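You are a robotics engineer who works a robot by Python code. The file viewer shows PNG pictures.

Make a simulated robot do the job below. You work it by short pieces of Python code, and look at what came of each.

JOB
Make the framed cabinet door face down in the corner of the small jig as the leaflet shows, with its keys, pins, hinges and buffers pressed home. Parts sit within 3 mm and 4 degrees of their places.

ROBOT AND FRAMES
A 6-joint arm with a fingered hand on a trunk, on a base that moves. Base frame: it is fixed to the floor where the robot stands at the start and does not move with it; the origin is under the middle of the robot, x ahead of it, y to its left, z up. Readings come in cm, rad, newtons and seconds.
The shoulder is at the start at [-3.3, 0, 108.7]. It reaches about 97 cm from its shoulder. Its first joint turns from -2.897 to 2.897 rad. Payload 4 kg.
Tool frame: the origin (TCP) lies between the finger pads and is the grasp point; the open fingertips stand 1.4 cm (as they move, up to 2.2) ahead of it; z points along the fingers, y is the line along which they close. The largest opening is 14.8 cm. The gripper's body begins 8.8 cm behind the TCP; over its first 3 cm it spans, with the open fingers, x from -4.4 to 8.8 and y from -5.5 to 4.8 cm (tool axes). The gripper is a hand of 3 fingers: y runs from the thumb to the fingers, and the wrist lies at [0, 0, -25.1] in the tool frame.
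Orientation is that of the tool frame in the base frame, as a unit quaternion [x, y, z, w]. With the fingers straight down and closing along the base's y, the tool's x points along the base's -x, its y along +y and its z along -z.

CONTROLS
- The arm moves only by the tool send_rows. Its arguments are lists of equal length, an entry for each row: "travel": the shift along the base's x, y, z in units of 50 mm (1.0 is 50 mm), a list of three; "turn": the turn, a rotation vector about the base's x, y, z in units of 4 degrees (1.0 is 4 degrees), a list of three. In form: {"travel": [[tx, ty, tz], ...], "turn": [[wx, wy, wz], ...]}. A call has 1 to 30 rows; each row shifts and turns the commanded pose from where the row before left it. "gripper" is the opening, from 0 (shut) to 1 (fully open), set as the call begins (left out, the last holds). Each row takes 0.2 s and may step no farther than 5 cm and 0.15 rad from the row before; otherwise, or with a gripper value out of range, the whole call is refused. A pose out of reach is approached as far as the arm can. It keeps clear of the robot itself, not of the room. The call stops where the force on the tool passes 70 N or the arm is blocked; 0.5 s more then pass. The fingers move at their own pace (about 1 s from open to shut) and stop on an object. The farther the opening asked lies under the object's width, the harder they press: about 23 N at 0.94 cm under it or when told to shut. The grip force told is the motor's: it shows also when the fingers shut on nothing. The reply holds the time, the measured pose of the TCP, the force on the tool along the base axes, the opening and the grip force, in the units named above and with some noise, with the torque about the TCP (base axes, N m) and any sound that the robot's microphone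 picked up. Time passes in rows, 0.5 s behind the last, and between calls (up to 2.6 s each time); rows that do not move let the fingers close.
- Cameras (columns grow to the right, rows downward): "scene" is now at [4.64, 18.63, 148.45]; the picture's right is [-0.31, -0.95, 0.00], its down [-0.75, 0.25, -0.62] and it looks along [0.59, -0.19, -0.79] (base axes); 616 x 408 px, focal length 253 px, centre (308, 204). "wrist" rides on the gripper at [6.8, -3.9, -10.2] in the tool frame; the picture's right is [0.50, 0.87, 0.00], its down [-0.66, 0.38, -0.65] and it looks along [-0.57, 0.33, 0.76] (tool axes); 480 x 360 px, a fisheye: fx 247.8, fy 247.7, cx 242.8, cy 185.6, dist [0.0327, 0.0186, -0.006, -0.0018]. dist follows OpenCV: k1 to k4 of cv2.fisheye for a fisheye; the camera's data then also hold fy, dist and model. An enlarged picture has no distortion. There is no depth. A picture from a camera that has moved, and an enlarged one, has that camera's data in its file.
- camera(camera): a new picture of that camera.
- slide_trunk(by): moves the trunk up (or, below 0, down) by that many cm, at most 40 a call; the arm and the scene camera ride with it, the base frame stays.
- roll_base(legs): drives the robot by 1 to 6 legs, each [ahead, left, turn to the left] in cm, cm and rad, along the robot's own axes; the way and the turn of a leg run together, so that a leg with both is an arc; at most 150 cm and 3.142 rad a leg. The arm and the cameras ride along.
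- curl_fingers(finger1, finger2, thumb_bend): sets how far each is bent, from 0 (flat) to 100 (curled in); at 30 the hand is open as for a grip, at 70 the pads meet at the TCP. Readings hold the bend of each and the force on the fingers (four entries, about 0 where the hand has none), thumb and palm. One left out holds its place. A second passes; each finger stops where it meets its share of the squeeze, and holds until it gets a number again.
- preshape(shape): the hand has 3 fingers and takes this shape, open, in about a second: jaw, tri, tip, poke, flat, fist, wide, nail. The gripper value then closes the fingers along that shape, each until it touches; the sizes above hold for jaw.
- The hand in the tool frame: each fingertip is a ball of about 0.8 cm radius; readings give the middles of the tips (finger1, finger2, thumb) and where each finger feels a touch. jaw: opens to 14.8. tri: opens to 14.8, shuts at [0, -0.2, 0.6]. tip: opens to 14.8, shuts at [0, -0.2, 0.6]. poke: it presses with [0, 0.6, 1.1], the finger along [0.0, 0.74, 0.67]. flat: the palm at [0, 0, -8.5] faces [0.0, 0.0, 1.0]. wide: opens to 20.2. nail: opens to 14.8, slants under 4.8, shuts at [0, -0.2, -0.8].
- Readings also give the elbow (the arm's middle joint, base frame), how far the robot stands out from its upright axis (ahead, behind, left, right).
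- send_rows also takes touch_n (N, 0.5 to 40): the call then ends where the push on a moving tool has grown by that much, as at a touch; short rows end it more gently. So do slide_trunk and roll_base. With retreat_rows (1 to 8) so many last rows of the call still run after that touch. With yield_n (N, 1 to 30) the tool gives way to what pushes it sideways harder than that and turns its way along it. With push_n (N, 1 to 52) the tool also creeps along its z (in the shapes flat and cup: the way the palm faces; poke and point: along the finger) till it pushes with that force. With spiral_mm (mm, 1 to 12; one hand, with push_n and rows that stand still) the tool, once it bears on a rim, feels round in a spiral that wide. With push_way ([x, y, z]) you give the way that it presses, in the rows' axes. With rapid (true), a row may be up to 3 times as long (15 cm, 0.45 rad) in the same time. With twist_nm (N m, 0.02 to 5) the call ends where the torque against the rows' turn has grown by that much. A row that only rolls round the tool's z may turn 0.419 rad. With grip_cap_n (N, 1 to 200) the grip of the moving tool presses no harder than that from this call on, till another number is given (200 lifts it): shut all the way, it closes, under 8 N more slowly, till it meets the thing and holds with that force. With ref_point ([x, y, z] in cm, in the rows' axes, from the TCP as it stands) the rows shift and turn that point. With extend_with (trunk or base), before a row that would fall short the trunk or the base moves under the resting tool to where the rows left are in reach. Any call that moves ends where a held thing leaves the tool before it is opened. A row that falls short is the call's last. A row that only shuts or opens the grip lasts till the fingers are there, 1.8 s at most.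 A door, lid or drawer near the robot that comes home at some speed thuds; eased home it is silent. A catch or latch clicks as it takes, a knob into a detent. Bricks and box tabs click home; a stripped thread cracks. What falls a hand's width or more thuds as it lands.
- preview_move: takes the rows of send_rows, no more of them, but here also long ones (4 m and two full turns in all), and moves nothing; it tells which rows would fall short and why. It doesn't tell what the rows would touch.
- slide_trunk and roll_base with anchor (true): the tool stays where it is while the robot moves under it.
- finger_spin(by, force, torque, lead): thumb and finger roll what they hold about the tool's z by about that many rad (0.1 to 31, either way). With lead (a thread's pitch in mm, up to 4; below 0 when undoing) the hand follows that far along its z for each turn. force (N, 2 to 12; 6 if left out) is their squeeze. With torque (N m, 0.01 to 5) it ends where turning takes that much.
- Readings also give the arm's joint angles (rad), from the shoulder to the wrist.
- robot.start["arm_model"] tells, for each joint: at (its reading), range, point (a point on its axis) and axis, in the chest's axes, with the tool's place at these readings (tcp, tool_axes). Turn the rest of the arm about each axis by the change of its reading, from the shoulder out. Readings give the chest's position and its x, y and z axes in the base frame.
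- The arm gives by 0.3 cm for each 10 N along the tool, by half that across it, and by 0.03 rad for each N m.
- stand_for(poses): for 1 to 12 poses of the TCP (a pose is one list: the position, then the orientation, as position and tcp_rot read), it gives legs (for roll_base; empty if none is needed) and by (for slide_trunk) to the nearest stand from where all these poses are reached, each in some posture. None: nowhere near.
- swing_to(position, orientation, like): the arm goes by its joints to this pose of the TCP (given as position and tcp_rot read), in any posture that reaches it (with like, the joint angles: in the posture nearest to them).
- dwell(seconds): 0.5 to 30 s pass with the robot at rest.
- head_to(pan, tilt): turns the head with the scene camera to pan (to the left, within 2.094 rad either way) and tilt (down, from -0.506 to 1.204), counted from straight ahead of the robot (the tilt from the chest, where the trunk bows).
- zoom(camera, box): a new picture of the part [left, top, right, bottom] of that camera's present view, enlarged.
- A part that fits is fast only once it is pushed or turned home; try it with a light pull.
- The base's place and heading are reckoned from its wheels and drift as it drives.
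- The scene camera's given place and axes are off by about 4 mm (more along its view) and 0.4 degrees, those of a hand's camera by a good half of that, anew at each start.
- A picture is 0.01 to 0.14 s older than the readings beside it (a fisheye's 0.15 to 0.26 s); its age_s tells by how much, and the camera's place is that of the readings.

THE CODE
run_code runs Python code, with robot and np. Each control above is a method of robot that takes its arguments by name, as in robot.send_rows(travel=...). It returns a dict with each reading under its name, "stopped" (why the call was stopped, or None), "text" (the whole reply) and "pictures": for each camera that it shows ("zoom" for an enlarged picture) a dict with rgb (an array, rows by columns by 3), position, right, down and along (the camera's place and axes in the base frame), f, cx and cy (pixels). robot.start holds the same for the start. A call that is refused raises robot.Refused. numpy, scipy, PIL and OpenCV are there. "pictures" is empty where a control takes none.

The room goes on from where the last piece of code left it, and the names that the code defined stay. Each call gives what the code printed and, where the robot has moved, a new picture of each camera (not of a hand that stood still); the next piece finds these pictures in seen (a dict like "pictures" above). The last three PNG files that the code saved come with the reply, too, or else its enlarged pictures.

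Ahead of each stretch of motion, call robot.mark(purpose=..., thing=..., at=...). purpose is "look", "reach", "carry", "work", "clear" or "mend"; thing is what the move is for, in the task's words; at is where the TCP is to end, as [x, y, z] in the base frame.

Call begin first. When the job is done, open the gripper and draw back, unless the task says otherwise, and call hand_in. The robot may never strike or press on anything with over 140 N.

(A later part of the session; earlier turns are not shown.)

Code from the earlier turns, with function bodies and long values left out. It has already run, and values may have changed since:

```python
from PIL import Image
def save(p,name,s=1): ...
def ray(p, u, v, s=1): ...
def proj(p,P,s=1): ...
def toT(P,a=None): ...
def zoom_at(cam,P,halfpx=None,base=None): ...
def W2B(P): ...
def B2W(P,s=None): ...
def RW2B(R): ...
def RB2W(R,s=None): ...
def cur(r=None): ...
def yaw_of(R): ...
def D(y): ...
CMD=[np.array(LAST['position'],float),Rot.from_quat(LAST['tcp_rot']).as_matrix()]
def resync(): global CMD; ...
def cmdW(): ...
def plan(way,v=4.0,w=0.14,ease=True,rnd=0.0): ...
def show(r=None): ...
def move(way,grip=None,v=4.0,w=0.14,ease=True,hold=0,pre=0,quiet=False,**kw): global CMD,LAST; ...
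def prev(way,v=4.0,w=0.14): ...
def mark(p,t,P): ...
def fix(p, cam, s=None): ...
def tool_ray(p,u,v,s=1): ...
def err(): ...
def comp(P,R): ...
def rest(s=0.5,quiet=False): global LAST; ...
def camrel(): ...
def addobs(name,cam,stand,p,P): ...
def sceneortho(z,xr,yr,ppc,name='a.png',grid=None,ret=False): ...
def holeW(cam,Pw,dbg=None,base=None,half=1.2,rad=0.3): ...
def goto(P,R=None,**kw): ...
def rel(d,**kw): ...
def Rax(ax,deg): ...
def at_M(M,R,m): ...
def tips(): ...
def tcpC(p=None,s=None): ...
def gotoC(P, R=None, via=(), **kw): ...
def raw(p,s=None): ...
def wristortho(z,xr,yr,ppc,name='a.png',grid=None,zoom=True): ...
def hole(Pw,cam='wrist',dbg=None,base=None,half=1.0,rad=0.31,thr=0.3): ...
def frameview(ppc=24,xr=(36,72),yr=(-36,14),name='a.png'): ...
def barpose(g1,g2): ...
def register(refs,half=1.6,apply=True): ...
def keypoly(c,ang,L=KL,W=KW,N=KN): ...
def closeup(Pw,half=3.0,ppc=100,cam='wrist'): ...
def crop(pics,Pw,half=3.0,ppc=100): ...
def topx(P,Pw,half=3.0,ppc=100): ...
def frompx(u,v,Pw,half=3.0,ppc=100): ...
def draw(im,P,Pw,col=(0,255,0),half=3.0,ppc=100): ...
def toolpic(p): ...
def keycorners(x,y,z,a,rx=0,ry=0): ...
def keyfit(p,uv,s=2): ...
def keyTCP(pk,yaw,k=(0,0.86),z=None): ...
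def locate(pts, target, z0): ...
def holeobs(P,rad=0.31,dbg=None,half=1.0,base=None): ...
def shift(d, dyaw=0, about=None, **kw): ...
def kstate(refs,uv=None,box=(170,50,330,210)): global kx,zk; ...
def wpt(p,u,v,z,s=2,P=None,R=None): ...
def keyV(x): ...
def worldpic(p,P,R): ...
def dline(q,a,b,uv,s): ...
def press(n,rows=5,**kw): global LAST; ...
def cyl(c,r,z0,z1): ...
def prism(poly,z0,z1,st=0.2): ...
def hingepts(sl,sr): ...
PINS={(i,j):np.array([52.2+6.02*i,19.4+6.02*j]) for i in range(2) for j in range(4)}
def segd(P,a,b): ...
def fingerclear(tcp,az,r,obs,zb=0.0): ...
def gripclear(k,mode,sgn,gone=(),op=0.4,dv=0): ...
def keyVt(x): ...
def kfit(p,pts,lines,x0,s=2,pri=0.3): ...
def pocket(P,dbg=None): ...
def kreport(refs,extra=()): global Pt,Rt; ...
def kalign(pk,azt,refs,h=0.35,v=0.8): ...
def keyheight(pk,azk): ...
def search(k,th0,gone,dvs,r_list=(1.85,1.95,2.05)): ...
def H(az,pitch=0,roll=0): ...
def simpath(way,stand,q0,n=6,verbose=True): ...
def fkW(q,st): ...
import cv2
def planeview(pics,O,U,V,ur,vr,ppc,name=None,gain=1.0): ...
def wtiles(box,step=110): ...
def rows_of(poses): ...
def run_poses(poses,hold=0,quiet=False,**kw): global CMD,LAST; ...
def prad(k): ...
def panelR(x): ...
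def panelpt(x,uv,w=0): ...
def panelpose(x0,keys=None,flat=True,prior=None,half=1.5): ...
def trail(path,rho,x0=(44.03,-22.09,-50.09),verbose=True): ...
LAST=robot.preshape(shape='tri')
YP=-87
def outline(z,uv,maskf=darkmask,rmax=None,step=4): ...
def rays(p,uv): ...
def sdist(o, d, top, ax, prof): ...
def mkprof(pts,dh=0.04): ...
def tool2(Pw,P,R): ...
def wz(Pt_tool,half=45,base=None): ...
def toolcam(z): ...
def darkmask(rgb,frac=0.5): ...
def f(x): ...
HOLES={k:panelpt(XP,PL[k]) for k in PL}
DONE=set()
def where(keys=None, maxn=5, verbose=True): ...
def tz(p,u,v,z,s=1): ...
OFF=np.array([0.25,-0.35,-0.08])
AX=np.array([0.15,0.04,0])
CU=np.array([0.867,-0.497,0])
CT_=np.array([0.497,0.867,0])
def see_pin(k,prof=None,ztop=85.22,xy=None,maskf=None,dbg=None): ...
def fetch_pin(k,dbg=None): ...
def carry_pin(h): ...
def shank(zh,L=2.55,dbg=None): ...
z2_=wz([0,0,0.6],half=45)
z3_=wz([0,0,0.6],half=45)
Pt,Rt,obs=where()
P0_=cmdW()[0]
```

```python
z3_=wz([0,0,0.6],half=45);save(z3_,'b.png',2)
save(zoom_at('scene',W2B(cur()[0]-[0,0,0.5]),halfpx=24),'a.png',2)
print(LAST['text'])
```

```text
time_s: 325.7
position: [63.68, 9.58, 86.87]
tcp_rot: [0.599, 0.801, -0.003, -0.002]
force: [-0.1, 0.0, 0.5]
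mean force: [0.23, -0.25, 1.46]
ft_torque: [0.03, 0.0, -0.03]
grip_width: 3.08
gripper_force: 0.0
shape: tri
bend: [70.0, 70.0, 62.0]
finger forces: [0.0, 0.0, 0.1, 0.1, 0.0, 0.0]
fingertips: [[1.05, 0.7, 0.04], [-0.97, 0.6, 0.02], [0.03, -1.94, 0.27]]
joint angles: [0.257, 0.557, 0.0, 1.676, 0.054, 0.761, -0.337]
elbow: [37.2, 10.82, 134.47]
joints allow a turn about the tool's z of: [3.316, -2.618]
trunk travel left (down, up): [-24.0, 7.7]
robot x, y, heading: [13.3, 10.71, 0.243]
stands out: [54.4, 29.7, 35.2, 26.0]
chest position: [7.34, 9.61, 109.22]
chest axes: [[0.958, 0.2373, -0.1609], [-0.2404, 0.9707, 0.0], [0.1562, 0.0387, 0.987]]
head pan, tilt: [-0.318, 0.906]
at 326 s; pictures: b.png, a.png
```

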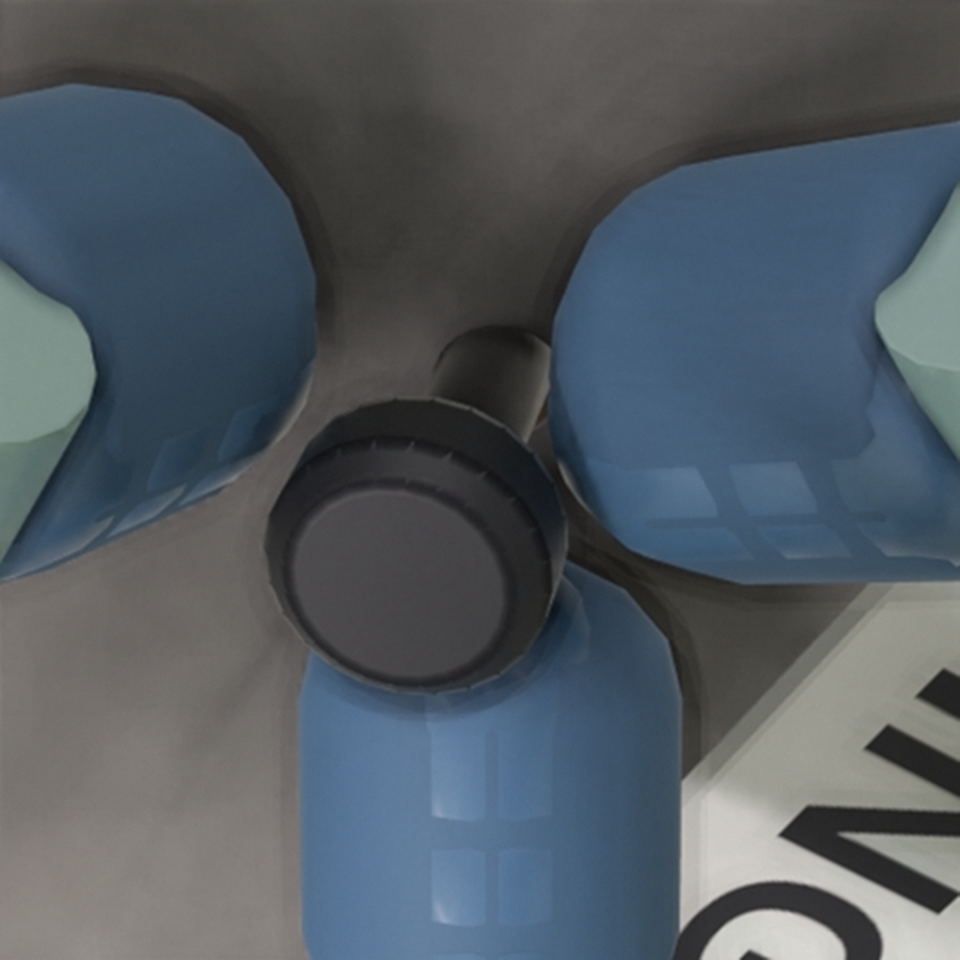

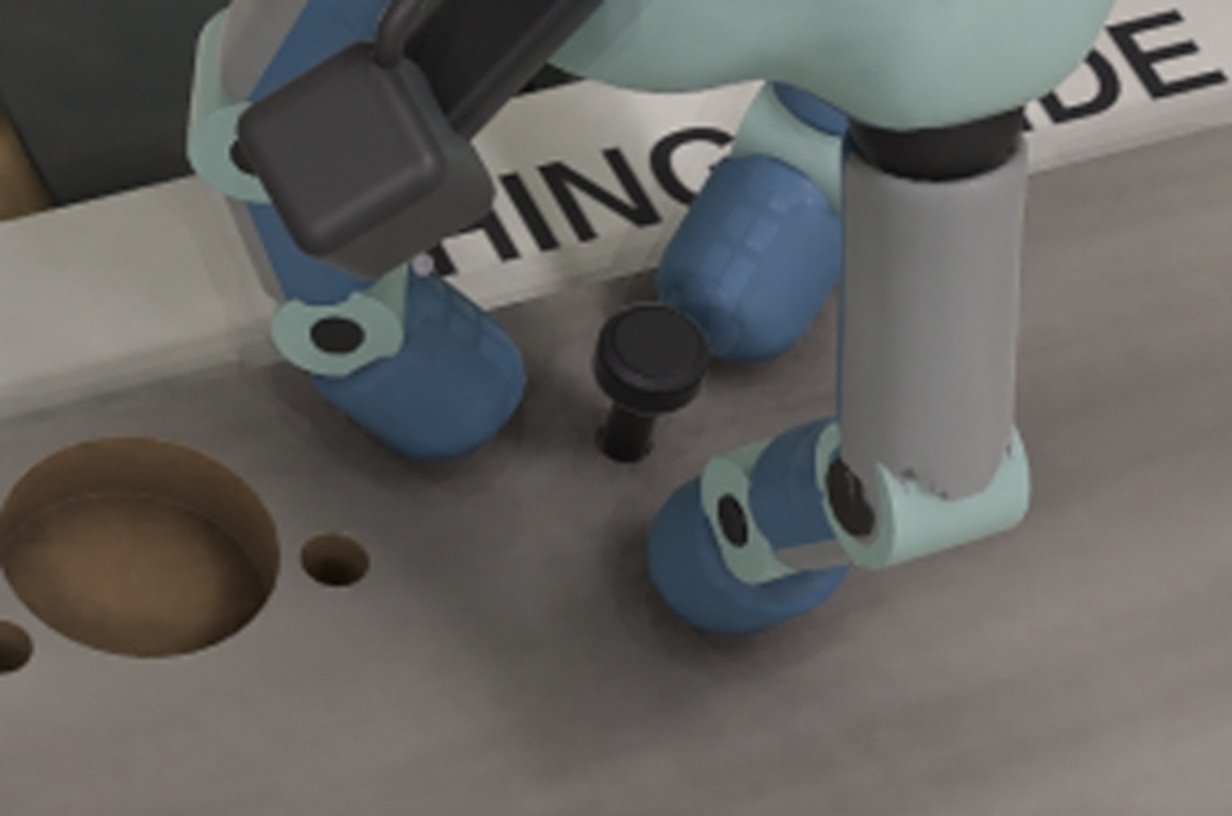

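```python
rest(0.5)
z3_=wz([0,0,0.6],half=45);save(z3_,'b.png',2)
zs_=zoom_at('scene',W2B(cur()[0]-[0,0,0.5]),halfpx=24);save(zs_,'a.png',2)
Pt,Rt,obs=where();print(tool2(HOLES['pH2'],Pt,Rt))
```

```text
t=326.4 stop=None P=[63.558 -4.421 87.01 ] yaw=-87.11 tilt=0.41 dcmd=[-0.143 -0.038 -0.01 ] F=[-0.268  0.167  2.2  ] T=[-0.002 -0.01  -0.03 ] w=3.31 gf=0.0
   tips [[2.01, 1.25, 0.57], [-2.06, 1.24, 0.49], [0.02, -2.41, 0.61]] ff [1.4, 0.0, 0.0, 0.0, 0.3, 0.1] bend [62.0, 61.0, 61.0] q [0.257, 0.555, 0.0, 1.676, 0.054, 0.761, -0.337]
   > mean force: [0.29, -0.41, 1.34]
   > touch: [[1.73, 1.33, 1.49], -, [-0.08, -2.6, 1.48]]
where [63.87 -4.8  86.98] off [ 0.31 -0.38 -0.03] dyaw -0.02 {'pd3': 0.4, 'pd4': 0.2, 'pH1': 0.2}
[0.157 0.018 1.549]
at 326 s; pictures: scene, wrist, b.png, a.png
```

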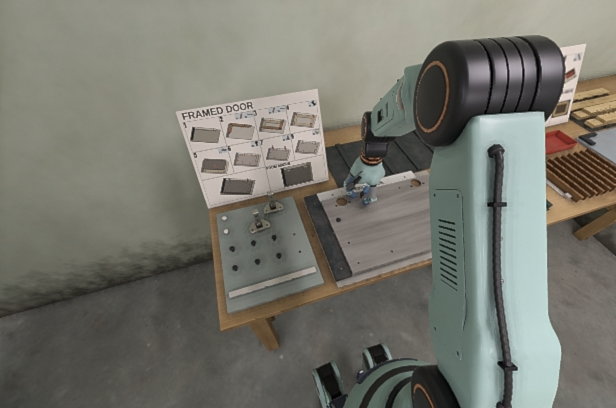

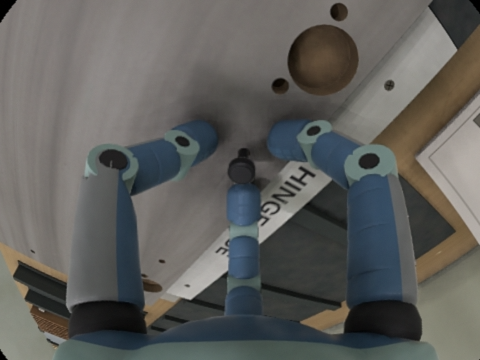

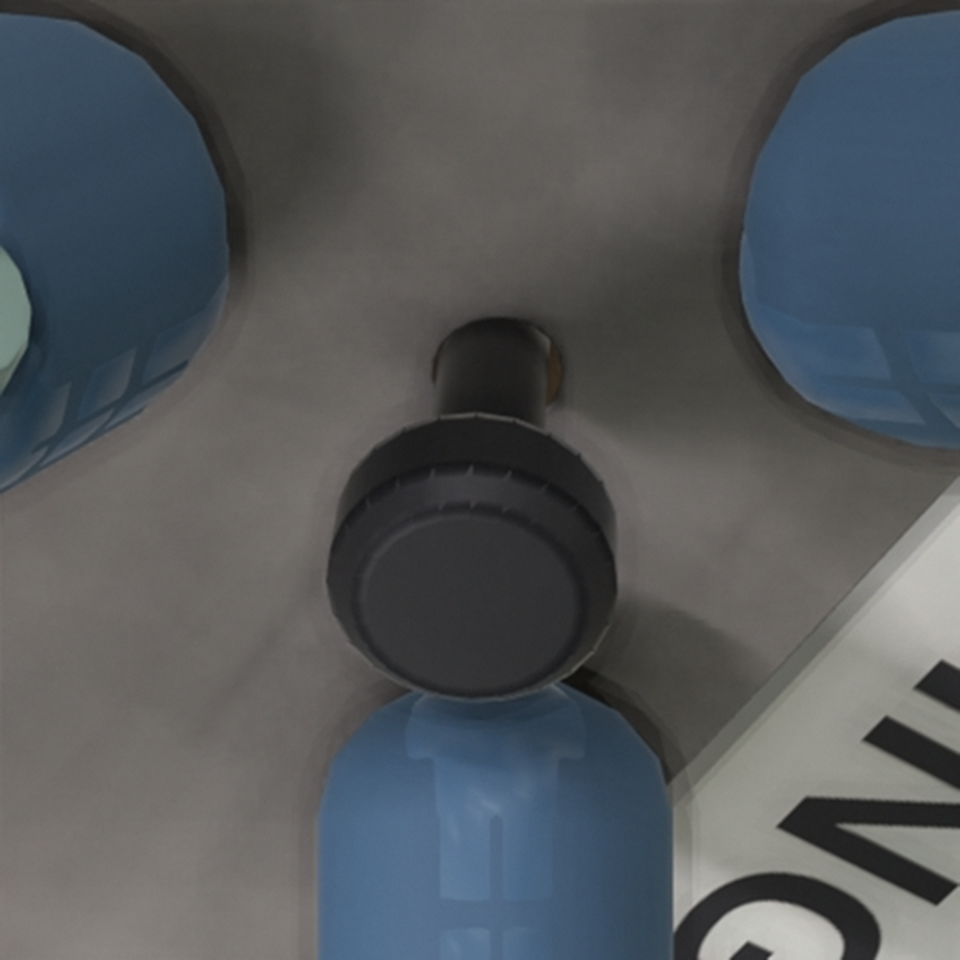

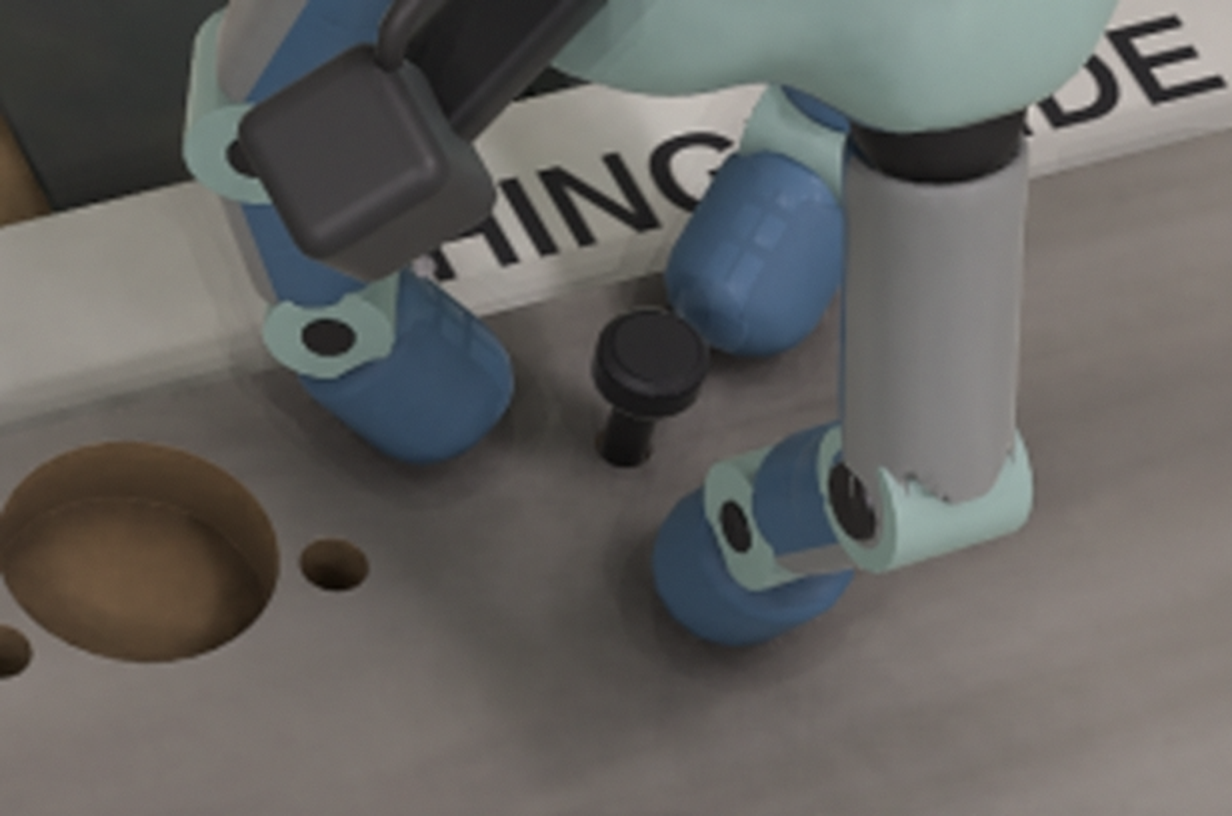

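```python
for zz in (-0.8,-0.7,-0.6,-0.5): print('head',tz(z3_,471,600,zz,2),'width',np.linalg.norm(tz(z3_,328,575,zz+0.15,2)-tz(z3_,618,575,zz+0.15,2)))
fs=fix(zs_,'scene');o1,d1=ray(fs,655,350,2);o1,d1=toT(o1),toT(d1)
oh,dh=ray(fs,625,444,2);oh,dh=toT(oh),toT(dh);corr=HOLES['pH2']-(oh+dh*(85.43-oh[2])/dh[2]);o1=o1+corr
o2,d2=ray(worldpic(z3_,Pt,Rt),471,600,2)
A_=np.array([d1,-d2]).T;t_=np.linalg.lstsq(A_,o2-o1,rcond=None)[0];top=o2+t_[1]*d2;print(top,o1+t_[0]*d1,corr,tool2(top,Pt,Rt))
```

```text
head [ 0.306 -0.222 -0.8  ] width 1.3681420904214139
head [ 0.237 -0.183 -0.7  ] width 1.3824681856090728
head [ 0.168 -0.144 -0.6  ] width 1.3967942807967322
head [ 0.099 -0.105 -0.5  ] width 1.411120375984391
[63.733 -4.668 87.543] [63.7   -4.601 87.485] [-0.006  0.04   0.   ] [ 0.143 -0.13  -0.564]
at 326 s; pictures: none, as the robot has not moved
```

```python
resync();P0_=cmdW()[0]
move([(np.array([P0_[0],P0_[1],87.9]),None)],v=0.6,ease=False,hold=2,quiet=True)
move([],grip=0.0,grip_cap_n=12,hold=5)
z3_=wz([0,0,0.6],half=45);save(z3_,'a.png',2)
if 0.75<LAST['grip_width']<1.3 and min(LAST['finger forces'][0],LAST['finger forces'][1],LAST['finger forces'][4])>3:
    mark('work','pin',[P0_[0],P0_[1],87.1])
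    move([(np.array([P0_[0],P0_[1],87.0]),None)],v=0.3,ease=False,hold=2)
    z3_=wz([0,0,0.6],half=45);save(z3_,'b.png',2)
```

```text
t=329.5 stop=None P=[63.641 -4.246 87.74 ] yaw=-87.11 tilt=0.41 dcmd=[ 0.083  0.175 -0.16 ] F=[-0.533 -0.077  0.7  ] T=[ 0.022 -0.036  0.02 ] w=0.88 gf=7.8
   tips [[0.95, 0.66, 0.65], [-1.11, 0.68, 0.64], [-0.08, -1.34, 0.63]] ff [7.9, 7.8, 0.0, 0.1, 8.1, 0.0] bend [68.0, 67.0, 67.0] q [0.258, 0.539, 0.0, 1.676, 0.054, 0.778, -0.337]
   > mean force: [-0.13, 0.3, 0.14]
   > touch: [[0.5, 0.37, 0.59], [-0.73, 0.29, 0.58], [-0.09, -0.77, 0.55]]
   > joints allow a turn about the tool's z of: [3.316, -2.618]
t=330.7 stop=None P=[63.507 -4.378 87.   ] yaw=-87.11 tilt=0.41 dcmd=[-0.051  0.043  0.   ] F=[-0.335 -0.537  3.   ] T=[-0.01   0.002 -0.02 ] w=0.96 gf=11.6
   tips [[0.95, 0.66, 0.65], [-1.09, 0.59, 0.62], [-0.01, -1.15, 0.5]] ff [10.5, 11.3, 0.0, 0.0, 12.8, 0.0] bend [69.0, 68.0, 67.0] q [0.258, 0.553, 0.0, 1.676, 0.054, 0.763, -0.337]
   > mean force: [-1.14, -0.28, 3.45]
   > touch: [[0.56, 0.34, 0.35], [-0.66, 0.26, 0.48], [-0.01, -0.7, 0.46]]
   > joints allow a turn about the tool's z of: [3.316, -2.618]
at 331 s; pictures: scene, wrist, a.png, b.png
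```

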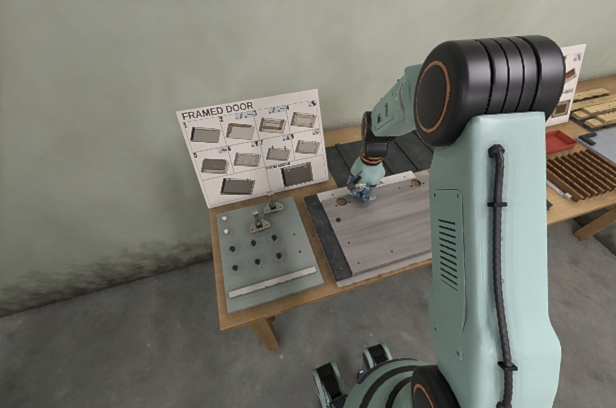

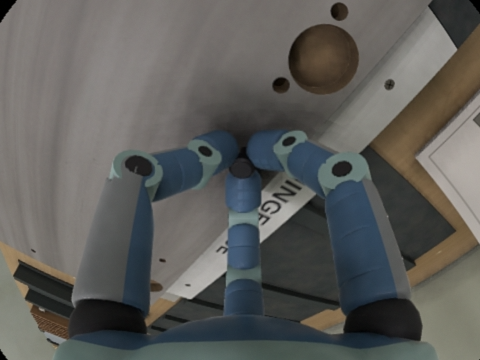

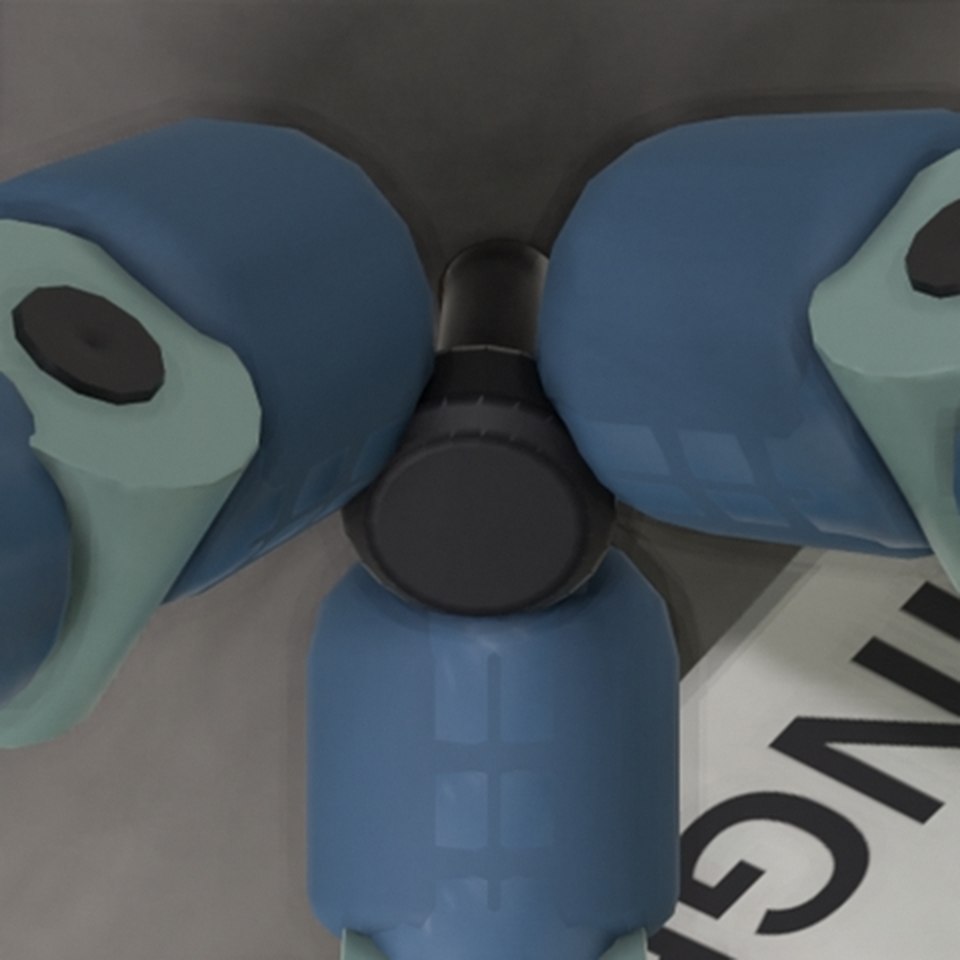

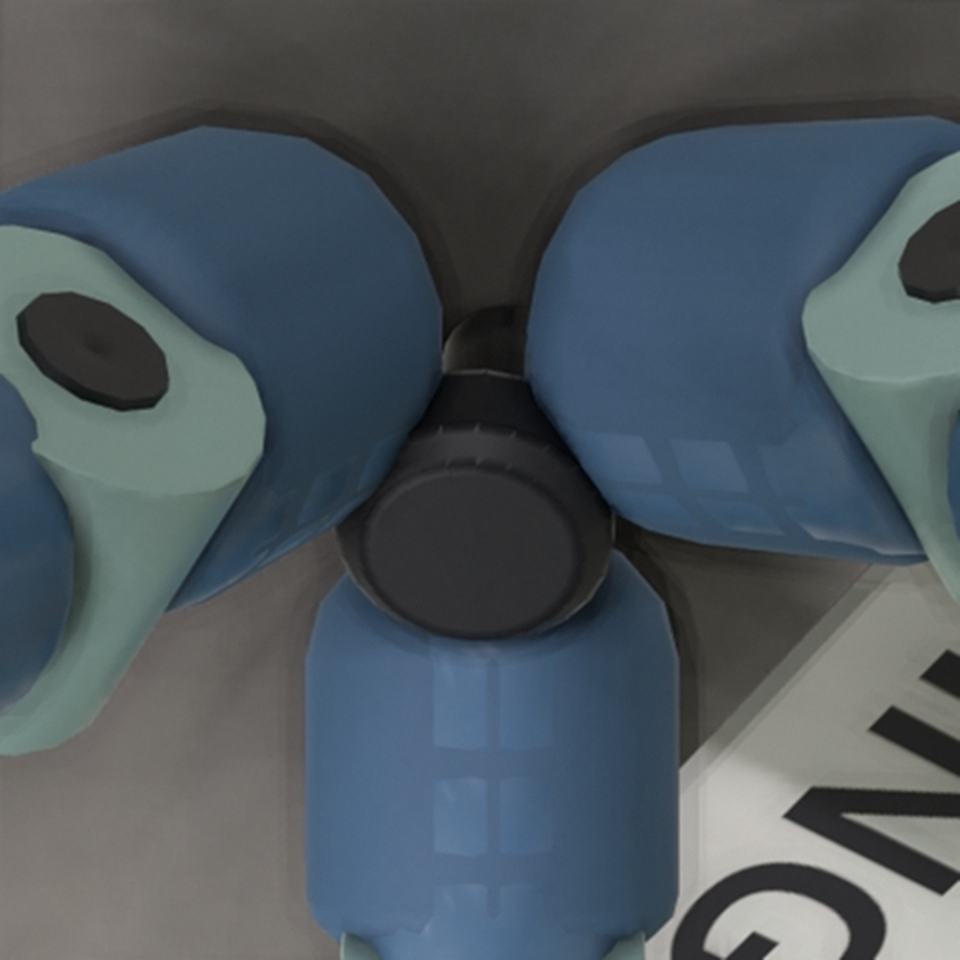

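```python
def heard(): return [l for l in LAST['text'].split('\n') if l.startswith('heard')]
def finish(h,thing='pin',n=25,zup=89.0,rows=8,opening=2.2):
    global CMD
    Pt,Rt,obs=where(verbose=False);P0=cur()[0]
    d=(HOLES[h]-Pt-Rt@AX)*[1,1,0]
    if np.linalg.norm(d)>0.4: print('large offset',d);d*=0.3
    Pu=np.array([P0[0],P0[1],zup+(P0[2]-Pt[2]+OFF[2])*0.5])+d*0.7
    mark('reach',thing,Pu)
    move([(Pu,None)],grip=opening/14.8,pre=3,v=1.0,quiet=True)
    mark('work',thing,[Pu[0],Pu[1],87.6])
    move([],grip=0.0,grip_cap_n=12,hold=3,quiet=True)
    assert LAST['grip_width']<0.5,LAST['text']
    LASTr=robot.send_rows(travel=[[0,0,0]]*rows,turn=[[0,0,0]]*rows,push_n=n);globals()['LAST']=LASTr;resync()
    fz=LAST['force'][2];CMD[0]=CMD[0]-[0,0,0.042*max(fz,0)]
    DONE.add(h);Pt,Rt,obs=where(verbose=False)
    print('  pressed',h,'F',fz,'z %.2f (true %.2f)'%(cur()[0][2],Pt[2]),'axis-hole',np.round(-(HOLES[h]-Pt-Rt@AX)[:2],2),heard(),LAST['stopped'])
    return bool(heard())
ok=finish('pH2')
```

```text
pressed pH2 F 24.0 z 87.46 (true 87.47) axis-hole [ 0.09 -0.04] ['heard: snap'] None
at 336 s; pictures: scene, wrist, 1855_zoom.png, 1856_zoom.png, 1857_zoom.png
```

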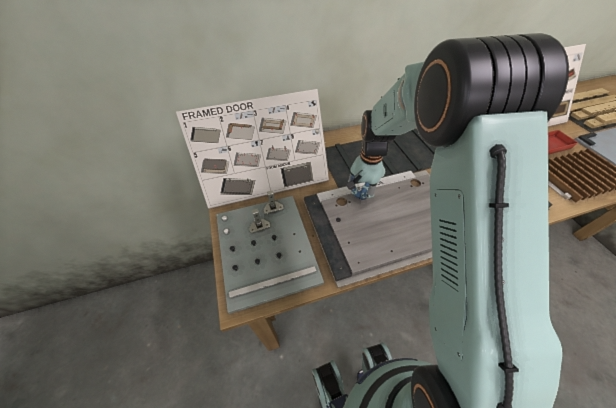

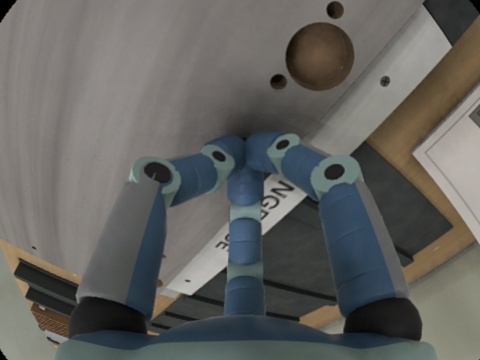

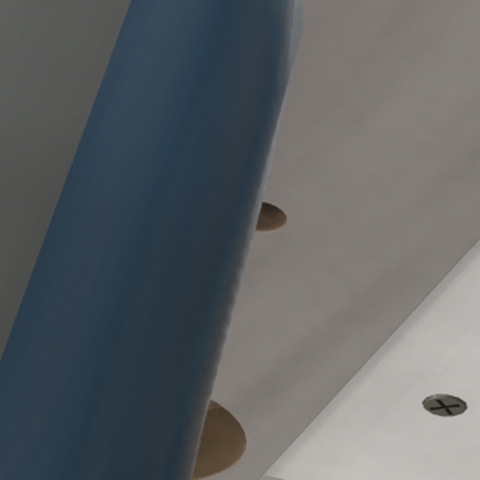

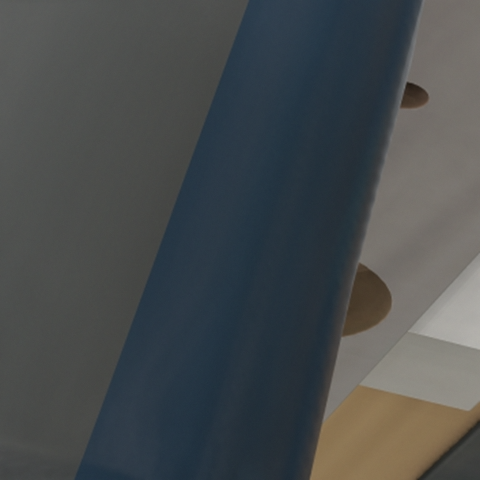

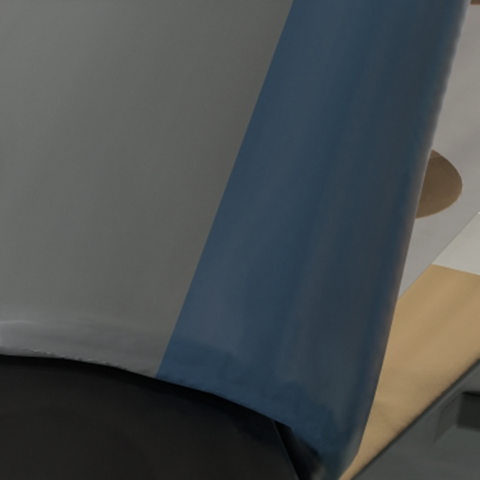

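```python
OFF=np.array([0.22,-0.4,-0.04]);O2=OFF*[1,1,0]
def fetch_pin(k,dbg=None):
    P0=cmdW()[0];Ph=np.array([*PINS[k],87.9])-O2
    u=(Ph-P0)*[1,1,0];u/=np.linalg.norm(u)
    mark('reach','pin',Ph-[0,0,2.4])
    move([(np.array([*(P0+0.2*u)[:2],88.8]),None),(np.array([*(P0+4*u)[:2],90.0]),D(YP)),(Ph-4*u+[0,0,1.8],D(YP)),(Ph,D(YP))],grip=2.7/14.8,v=4.6,hold=2,quiet=True)
    assert not LAST['stopped']
    print('  hover off',np.round(cur()[0]-Ph,2));resync()
    top,Pq,Rq=see_pin(k,dbg=dbg,ztop=85.3)
    assert np.hypot(*np.array(LAST['fingertips'])[:,:2].T).min()>1.8,LAST['fingertips']
    tgt=top+[0,0,0.22]-Rq@(AX*0.6);Pg=cur()[0]+(tgt-Pq)
    move([(Pg+[0,0,0.8],D(YP)),(Pg,None)],v=1.2,hold=1,quiet=True)
    zh=cur()[0][2]-Pg[2]+0.22;assert 0.02<zh<0.42,zh
    move([],grip=0.0,grip_cap_n=12,hold=4,quiet=True)
    zh=cur()[0][2]-Pg[2]+0.22
    print('  grasp',np.round(cur()[0],2),'w',LAST['grip_width'],'ff',LAST['finger forces'],'head z %.2f'%zh)
    assert 0.7<LAST['grip_width']<1.35
    return zh
dbg=[]
zh=fetch_pin((0,1),dbg)
carry_pin('pH1')
Pt,Rt,obs=where()
tip_=shank(zh,dbg=dbg)
Image.fromarray(np.hstack(dbg)).save('a.png')
```

```text
hover off [-0.1   0.23 -0.04]
pin (0, 1) [52.15 25.41 85.11] res 0.007 130
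  grasp [51.9  25.7  85.48] w 0.85 ff [11.0, 11.5, 0.1, 0.1, 10.7, 0.0] head z 0.33
where [ 63.89 -18.95  89.67] off [ 0.36 -0.45  0.02] dyaw -0.22 {'pd1': 1.8, 'pA1': 21.6, 'pA2': 1.3}
  shank tip [0.17 0.06 2.88] edge z 3.27 width 0.43
at 345 s; pictures: scene, wrist, a.png
```

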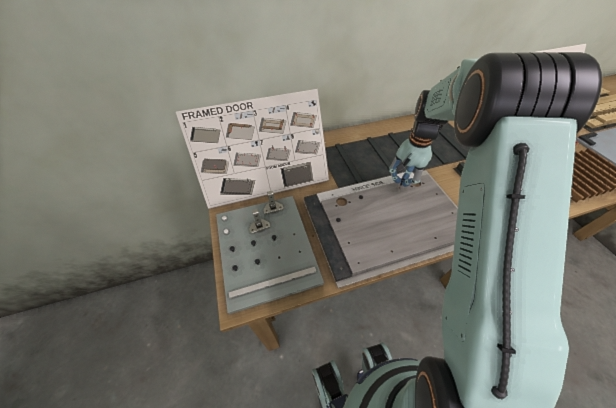

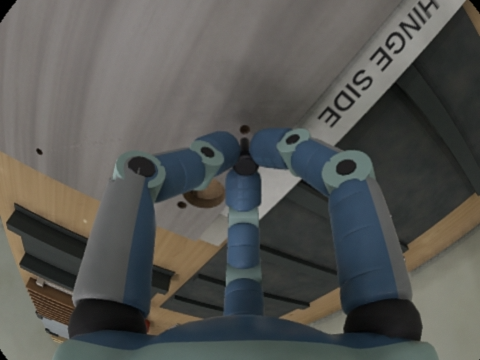

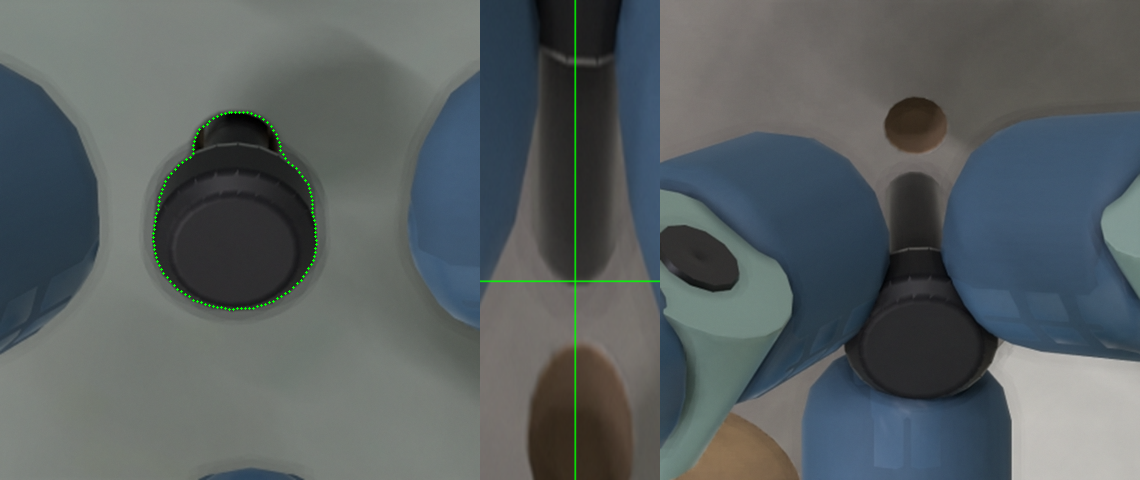

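```python
def target_hole(h,Pt,Rt,dbg=None):
    pt=tool2(HOLES[h],Pt,Rt);z_=wz(pt,half=28);p=toolpic(z_);ppc=100;rad=prad(h)
    xs=np.arange(-0.9,0.9,1/ppc)
    G_=pt+xs[None,:,None]*CT_-xs[:,None,None]*CU
    uv=proj(p,G_.reshape(-1,3)).reshape(len(xs),len(xs),2).astype(np.float32)
    im=cv2.remap(z_['rgb'],uv[...,0],uv[...,1],cv2.INTER_CUBIC);g=cv2.GaussianBlur(im.astype(np.float32),(0,0),1.2);v=g.mean(2)
    m=((g[...,0]-g[...,2])>0.27*v+1).astype(np.uint8);m=cv2.morphologyEx(m,cv2.MORPH_OPEN,np.ones((3,3),np.uint8))
    cs,_=cv2.findContours(m,cv2.RETR_EXTERNAL,cv2.CHAIN_APPROX_NONE)
    c_=max(cs,key=lambda c_:cv2.contourArea(c_)-3*np.linalg.norm(c_[:,0].mean(0)-len(xs)/2)**1.5)
    c_=cv2.convexHull(c_);M=cv2.moments(c_);cc,rr=M['m10']/M['m00'],M['m01']/M['m00'];r=np.sqrt(M['m00']/np.pi)/ppc
    hl=pt+(xs[0]+cc/ppc)*CT_-(xs[0]+rr/ppc)*CU
    if dbg is not None: cv2.drawContours(im,[c_],-1,(0,255,0),1);dbg.append(cv2.resize(im,(480,480)))
    print('  hole',h,np.round(hl,2),'r %.2f'%r,'pred',np.round(pt,2))
    assert 0.85*rad<r<1.25*rad and np.linalg.norm(hl-pt)<0.45
    return hl
def insert(h,tip,hl,Rt,thing='pin'):
    resync();d=Rt@(hl-tip);Pm=cur()[0];P1=Pm+d*[1,1,0];zc=Pm[2]+d[2]
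    zend=Pm[2]-(hl[2]-1.6)
    mark('carry',thing,[P1[0],P1[1],zend])
    move([(np.array([P1[0],P1[1],zc+0.45]),None),(np.array([P1[0],P1[1],zend]),None)],v=0.35,ease=False,touch_n=9,hold=1,quiet=True)
    dep=zc-cur()[0][2];print('  shift',np.round(d[:2],2),'depth %.2f'%dep,'F',LAST['force'],LAST['stopped'],heard())
    return dep
dbg=[]
hl=target_hole('pH1',Pt,Rt,dbg)
dep=insert('pH1',tip_,hl,Rt)
z3_=wz([0,0,0.9],half=40);dbg.append(z3_['rgb'])
Image.fromarray(np.hstack(dbg)).save('a.png')
if dep>0.65: ok=finish('pH1')
```

```text
hole pH1 [0.22 0.08 4.24] r 0.34 pred [0.25 0.05 4.24]
  shift [0.01 0.05] depth 1.16 F [-0.9, -0.9, 3.7] None []
  pressed pH1 F 24.4 z 87.53 (true 87.51) axis-hole [0.27 0.04] ['heard: snap'] None
at 354 s; pictures: scene, wrist, a.png
```

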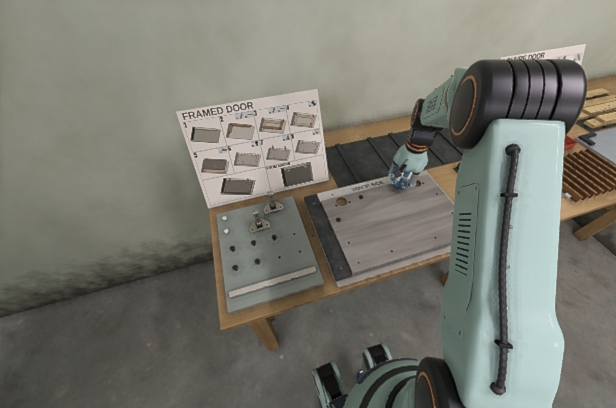

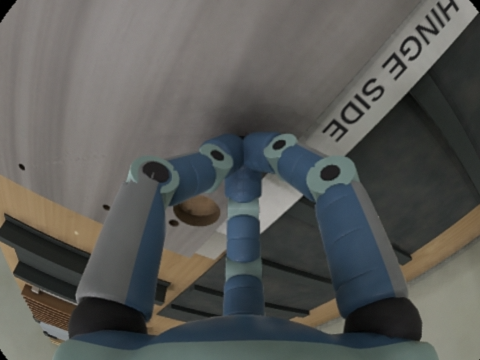

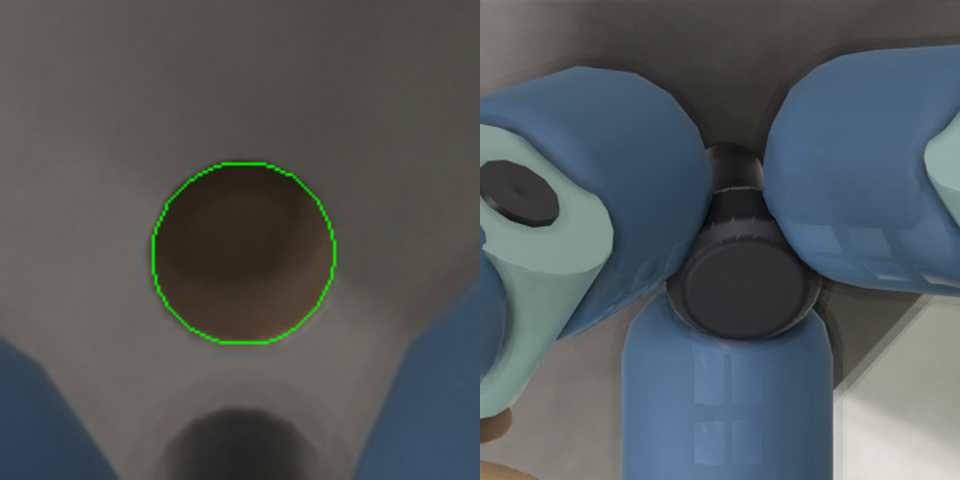

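```python
_where=where
def where(**kw):
    try:
        P,R,obs=_where(**kw)
        if len(obs)>=2 and np.linalg.norm(P-cur()[0]-OFF)<0.5: return P,R,obs
    except Exception as e: print('  where failed',e)
    return cur()[0]+OFF,tcpC()[1],[]
def finish(h,thing='pin',n=25,rise=1.85,rows=8,opening=2.2):
    global CMD,LAST
    P0=cur()[0];resync();Pu=P0+[0,0,rise]
    mark('reach',thing,Pu)
    move([(Pu,None)],grip=opening/14.8,pre=3,v=1.0,quiet=True)
    mark('work',thing,[Pu[0],Pu[1],87.5])
    move([],grip=0.0,grip_cap_n=12,hold=3,quiet=True)
    assert LAST['grip_width']<0.5,LAST['text']
    LAST=robot.send_rows(travel=[[0,0,0]]*rows,turn=[[0,0,0]]*rows,push_n=n);resync()
    fz=LAST['force'][2];CMD[0]=CMD[0]-[0,0,0.042*max(fz,0)]
    DONE.add(h)
    print('  pressed',h,'F',fz,'z %.2f'%(cur()[0][2]),heard(),LAST['stopped'])
    return bool(heard())
def do_pin(k,h):
    dbg=[]
    try:
        zh=fetch_pin(k,dbg);carry_pin(h)
        Pt,Rt,obs=where();tip=shank(zh,dbg=dbg);hl=target_hole(h,Pt,Rt,dbg)
        dep=insert(h,tip,hl,Rt);dbg.append(wz([0,0,0.9],half=40)['rgb'])
        assert dep>0.65
        assert finish(h)
    finally:
        if dbg: Image.fromarray(np.hstack(dbg)).save(h+'.png')
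do_pin((0,2),'pA1')
do_pin((1,1),'pA2')
```

```text
hover off [ 0.04  0.18 -0.18]
pin (0, 2) [52.28 31.34 85.18] res 0.008 132
  grasp [51.97 31.73 85.63] w 0.97 ff [10.2, 9.9, 0.0, 0.0, 10.3, 0.0] head z 0.41
where [ 57.69 -29.18  89.66] off [ 0.19 -0.4   0.12] dyaw 0.17 {'pA2': 0.4, 'pAb': 0.4}
  shank tip [ 0.18 -0.01  2.96] edge z 3.43 width 0.37
  hole pA1 [0.21 0.17 4.23] r 0.34 pred [0.17 0.17 4.23]
  shift [0.18 0.05] depth 1.04 F [-0.2, -0.7, 4.1] None []
  pressed pA1 F 24.4 z 87.62 ['heard: snap'] None
  hover off [-0.25  0.05 -0.29]
pin (1, 1) [58.22 25.31 85.15] res 0.006 132
Traceback (most recent call last):
  File "code177", line 33, in <module>
    do_pin((1,1),'pA2')
    ~~~~~~^^^^^^^^^^^^^
  File "code177", line 25, in do_pin
    zh=fetch_pin(k,dbg);carry_pin(h)
  File "code175", line 14, in fetch_pin
    zh=cur()[0][2]-Pg[2]+0.22;assert 0.02<zh<0.42,zh
                                     ^^^^^^^^^^^^
AssertionError: 0.4366948348936728
at 376 s; pictures: scene, wrist, pA2.png
```

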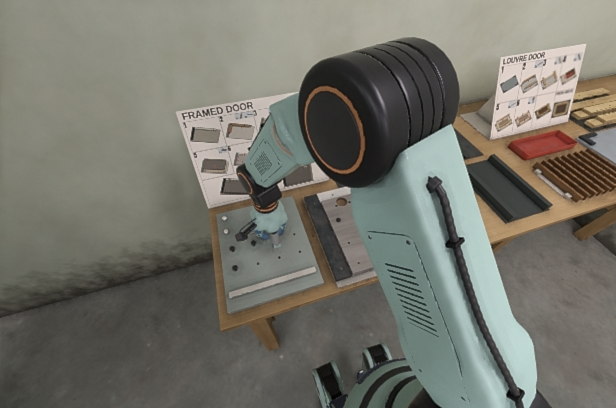

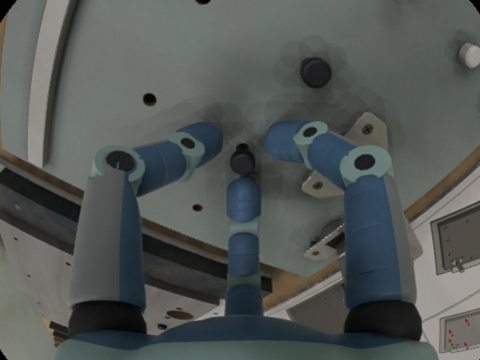

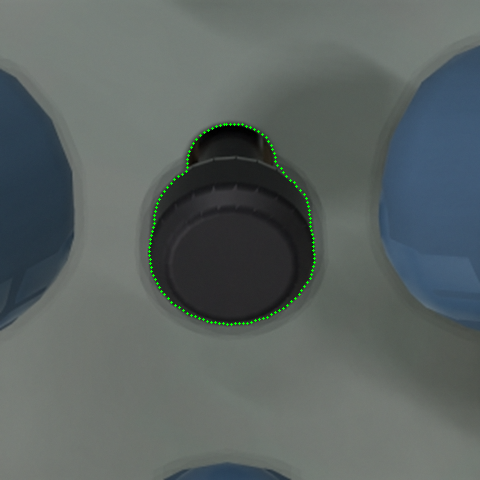

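```python
def close_on_pin(k):
    top,Pq,Rq=see_pin(k,ztop=85.2);d=top+[0,0,0.22]-Rq@(AX*0.6)-Pq;print('  trim',np.round(d,2))
    Pg=cur()[0]+d
    if np.linalg.norm(d)>0.15: move([(cmdW()[0]+d,None)],grip=0.0,grip_cap_n=12,hold=4,quiet=True)
    else: move([],grip=0.0,grip_cap_n=12,hold=4,quiet=True)
    zh=cur()[0][2]-Pg[2]+0.22
    print('  grasp',np.round(cur()[0],2),'w',LAST['grip_width'],'ff',LAST['finger forces'],'head z %.2f'%zh)
    assert 0.7<LAST['grip_width']<1.35 and 0<zh<0.45
    return zh
def fetch_pin(k,dbg=None):
    P0=cmdW()[0];Ph=np.array([*PINS[k],87.9])-O2
    u=(Ph-P0)*[1,1,0];u/=np.linalg.norm(u)
    mark('reach','pin',Ph-[0,0,2.4])
    move([(np.array([*(P0+0.2*u)[:2],88.8]),None),(np.array([*(P0+4*u)[:2],90.0]),D(YP)),(Ph-4*u+[0,0,1.8],D(YP)),(Ph,D(YP))],grip=2.7/14.8,v=4.6,hold=2,quiet=True)
    assert not LAST['stopped']
    e=cur()[0]-Ph;print('  hover off',np.round(e,2))
    if np.linalg.norm(e)>0.45: resync()
    top,Pq,Rq=see_pin(k,dbg=dbg,ztop=85.2)
    assert np.hypot(*np.array(LAST['fingertips'])[:,:2].T).min()>1.8,LAST['fingertips']
    tgt=top+[0,0,0.22]-Rq@(AX*0.6);Pg=cur()[0]+(tgt-Pq)
    move([(Pg+[0,0,0.8],D(YP)),(Pg,None)],v=1.2,hold=1,quiet=True)
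    return close_on_pin(k)
def place_pin(zh,h,dbg):
    carry_pin(h)
    Pt,Rt,obs=where();tip=shank(zh,dbg=dbg);hl=target_hole(h,Pt,Rt,dbg)
    dep=insert(h,tip,hl,Rt);dbg.append(wz([0,0,0.9],half=40)['rgb'])
    assert dep>0.65
    assert finish(h)
def do_pin(k,h):
    dbg=[]
    try: place_pin(fetch_pin(k,dbg),h,dbg)
    finally:
        if dbg: Image.fromarray(np.hstack(dbg)).save(h+'.png')
dbg=[]
try: place_pin(close_on_pin((1,1)),'pA2',dbg)
finally:
    if dbg: Image.fromarray(np.hstack(dbg)).save('a.png')
```

```text
pin (1, 1) [58.21 25.52 85.59] res 0.049 173
Traceback (most recent call last):
  File "code178", line 36, in <module>
    try: place_pin(close_on_pin((1,1)),'pA2',dbg)
                   ~~~~~~~~~~~~^^^^^^^
  File "code178", line 3, in close_on_pin
    top,Pq,Rq=see_pin(k,ztop=85.2);d=top+[0,0,0.22]-Rq@(AX*0.6)-Pq;print('  trim',np.round(d,2))
              ~~~~~~~^^^^^^^^^^^^^
  File "code163", line 17, in see_pin
    assert np.abs(s.fun).mean()<0.03 and np.linalg.norm(s.x[:2]-xy)<0.7 and abs(s.x[2]-ztop)<0.3
           ^^^^^^^^^^^^^^^^^^^^^^^^^^^^^^^^^^^^^^^^^^^^^^^^^^^^^^^^^^^^^^^^^^^^^^^^^^^^^^^^^^^^^
AssertionError
at 376 s; pictures: 1922_zoom.png
```

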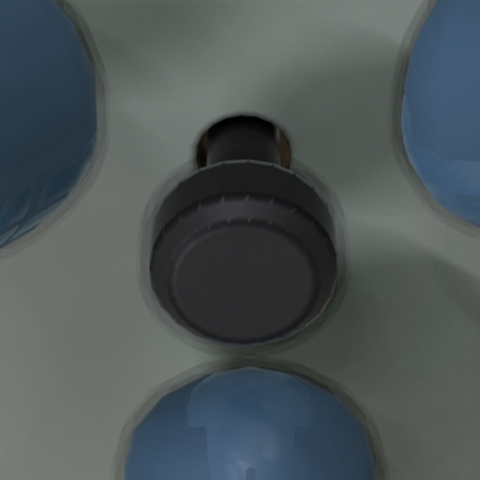

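```python
def close_on_pin(Pg):
    d=Pg-cur()[0];print('  trim',np.round(d,2))
    if np.linalg.norm(d)>0.17: move([(cmdW()[0]+d*0.9,None)],grip=0.0,grip_cap_n=12,hold=4,quiet=True)
    else: move([],grip=0.0,grip_cap_n=12,hold=4,quiet=True)
    zh=cur()[0][2]-Pg[2]+0.22
    print('  grasp',np.round(cur()[0],2),'w',LAST['grip_width'],'ff',LAST['finger forces'],'head z %.2f'%zh)
    assert 0.7<LAST['grip_width']<1.35 and 0<zh<0.45
    return zh
def fetch_pin(k,dbg=None):
    P0=cmdW()[0];Ph=np.array([*PINS[k],87.9])-O2
    u=(Ph-P0)*[1,1,0];u/=np.linalg.norm(u)
    mark('reach','pin',Ph-[0,0,2.4])
    move([(np.array([*(P0+0.2*u)[:2],88.8]),None),(np.array([*(P0+4*u)[:2],90.0]),D(YP)),(Ph-4*u+[0,0,1.8],D(YP)),(Ph,D(YP))],grip=2.7/14.8,v=4.6,hold=2,quiet=True)
    assert not LAST['stopped']
    e=cur()[0]-Ph;print('  hover off',np.round(e,2))
    if np.linalg.norm(e)>0.45: resync()
    top,Pq,Rq=see_pin(k,dbg=dbg,ztop=85.2)
    assert np.hypot(*np.array(LAST['fingertips'])[:,:2].T).min()>1.8,LAST['fingertips']
    tgt=top+[0,0,0.22]-Rq@(AX*0.6);Pg=cur()[0]+(tgt-Pq)
    move([(Pg+[0,0,0.8],D(YP)),(Pg,None)],v=1.2,hold=1,quiet=True)
    return close_on_pin(Pg)
dbg=[]
try: place_pin(close_on_pin(cmdW()[0]),'pA2',dbg)
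finally:
    if dbg: Image.fromarray(np.hstack(dbg)).save('a.png')
```

```text
trim [-0.11 -0.05 -0.22]
  grasp [57.88 25.67 85.33] w 0.97 ff [11.4, 10.9, 0.0, 0.1, 11.0, 0.0] head z 0.14
where [ 49.74 -29.06  89.89] off [ 0.21 -0.29  0.13] dyaw -0.04 {'pAb': 0.1, 'pd2': 0.2}
Traceback (most recent call last):
  File "code179", line 24, in <module>
    try: place_pin(close_on_pin(cmdW()[0]),'pA2',dbg)
         ~~~~~~~~~^^^^^^^^^^^^^^^^^^^^^^^^^^^^^^^^^^^
  File "code178", line 26, in place_pin
    Pt,Rt,obs=where();tip=shank(zh,dbg=dbg);hl=target_hole(h,Pt,Rt,dbg)
                          ~~~~~^^^^^^^^^^^^
  File "code163", line 51, in shank
    i0=int((2.0-1.4)*ppc);row=lab[i0,30:-30];l=np.bincount(row[row>0]).argmax();m=lab==l
                                               ~~~~~~~~~~~~~~~~~~~~~~~~~~~~~~^^
ValueError: attempt to get argmax of an empty sequence
at 382 s; pictures: scene, wrist, 1928_zoom.png, 1929_zoom.png, 1931_zoom.png
```

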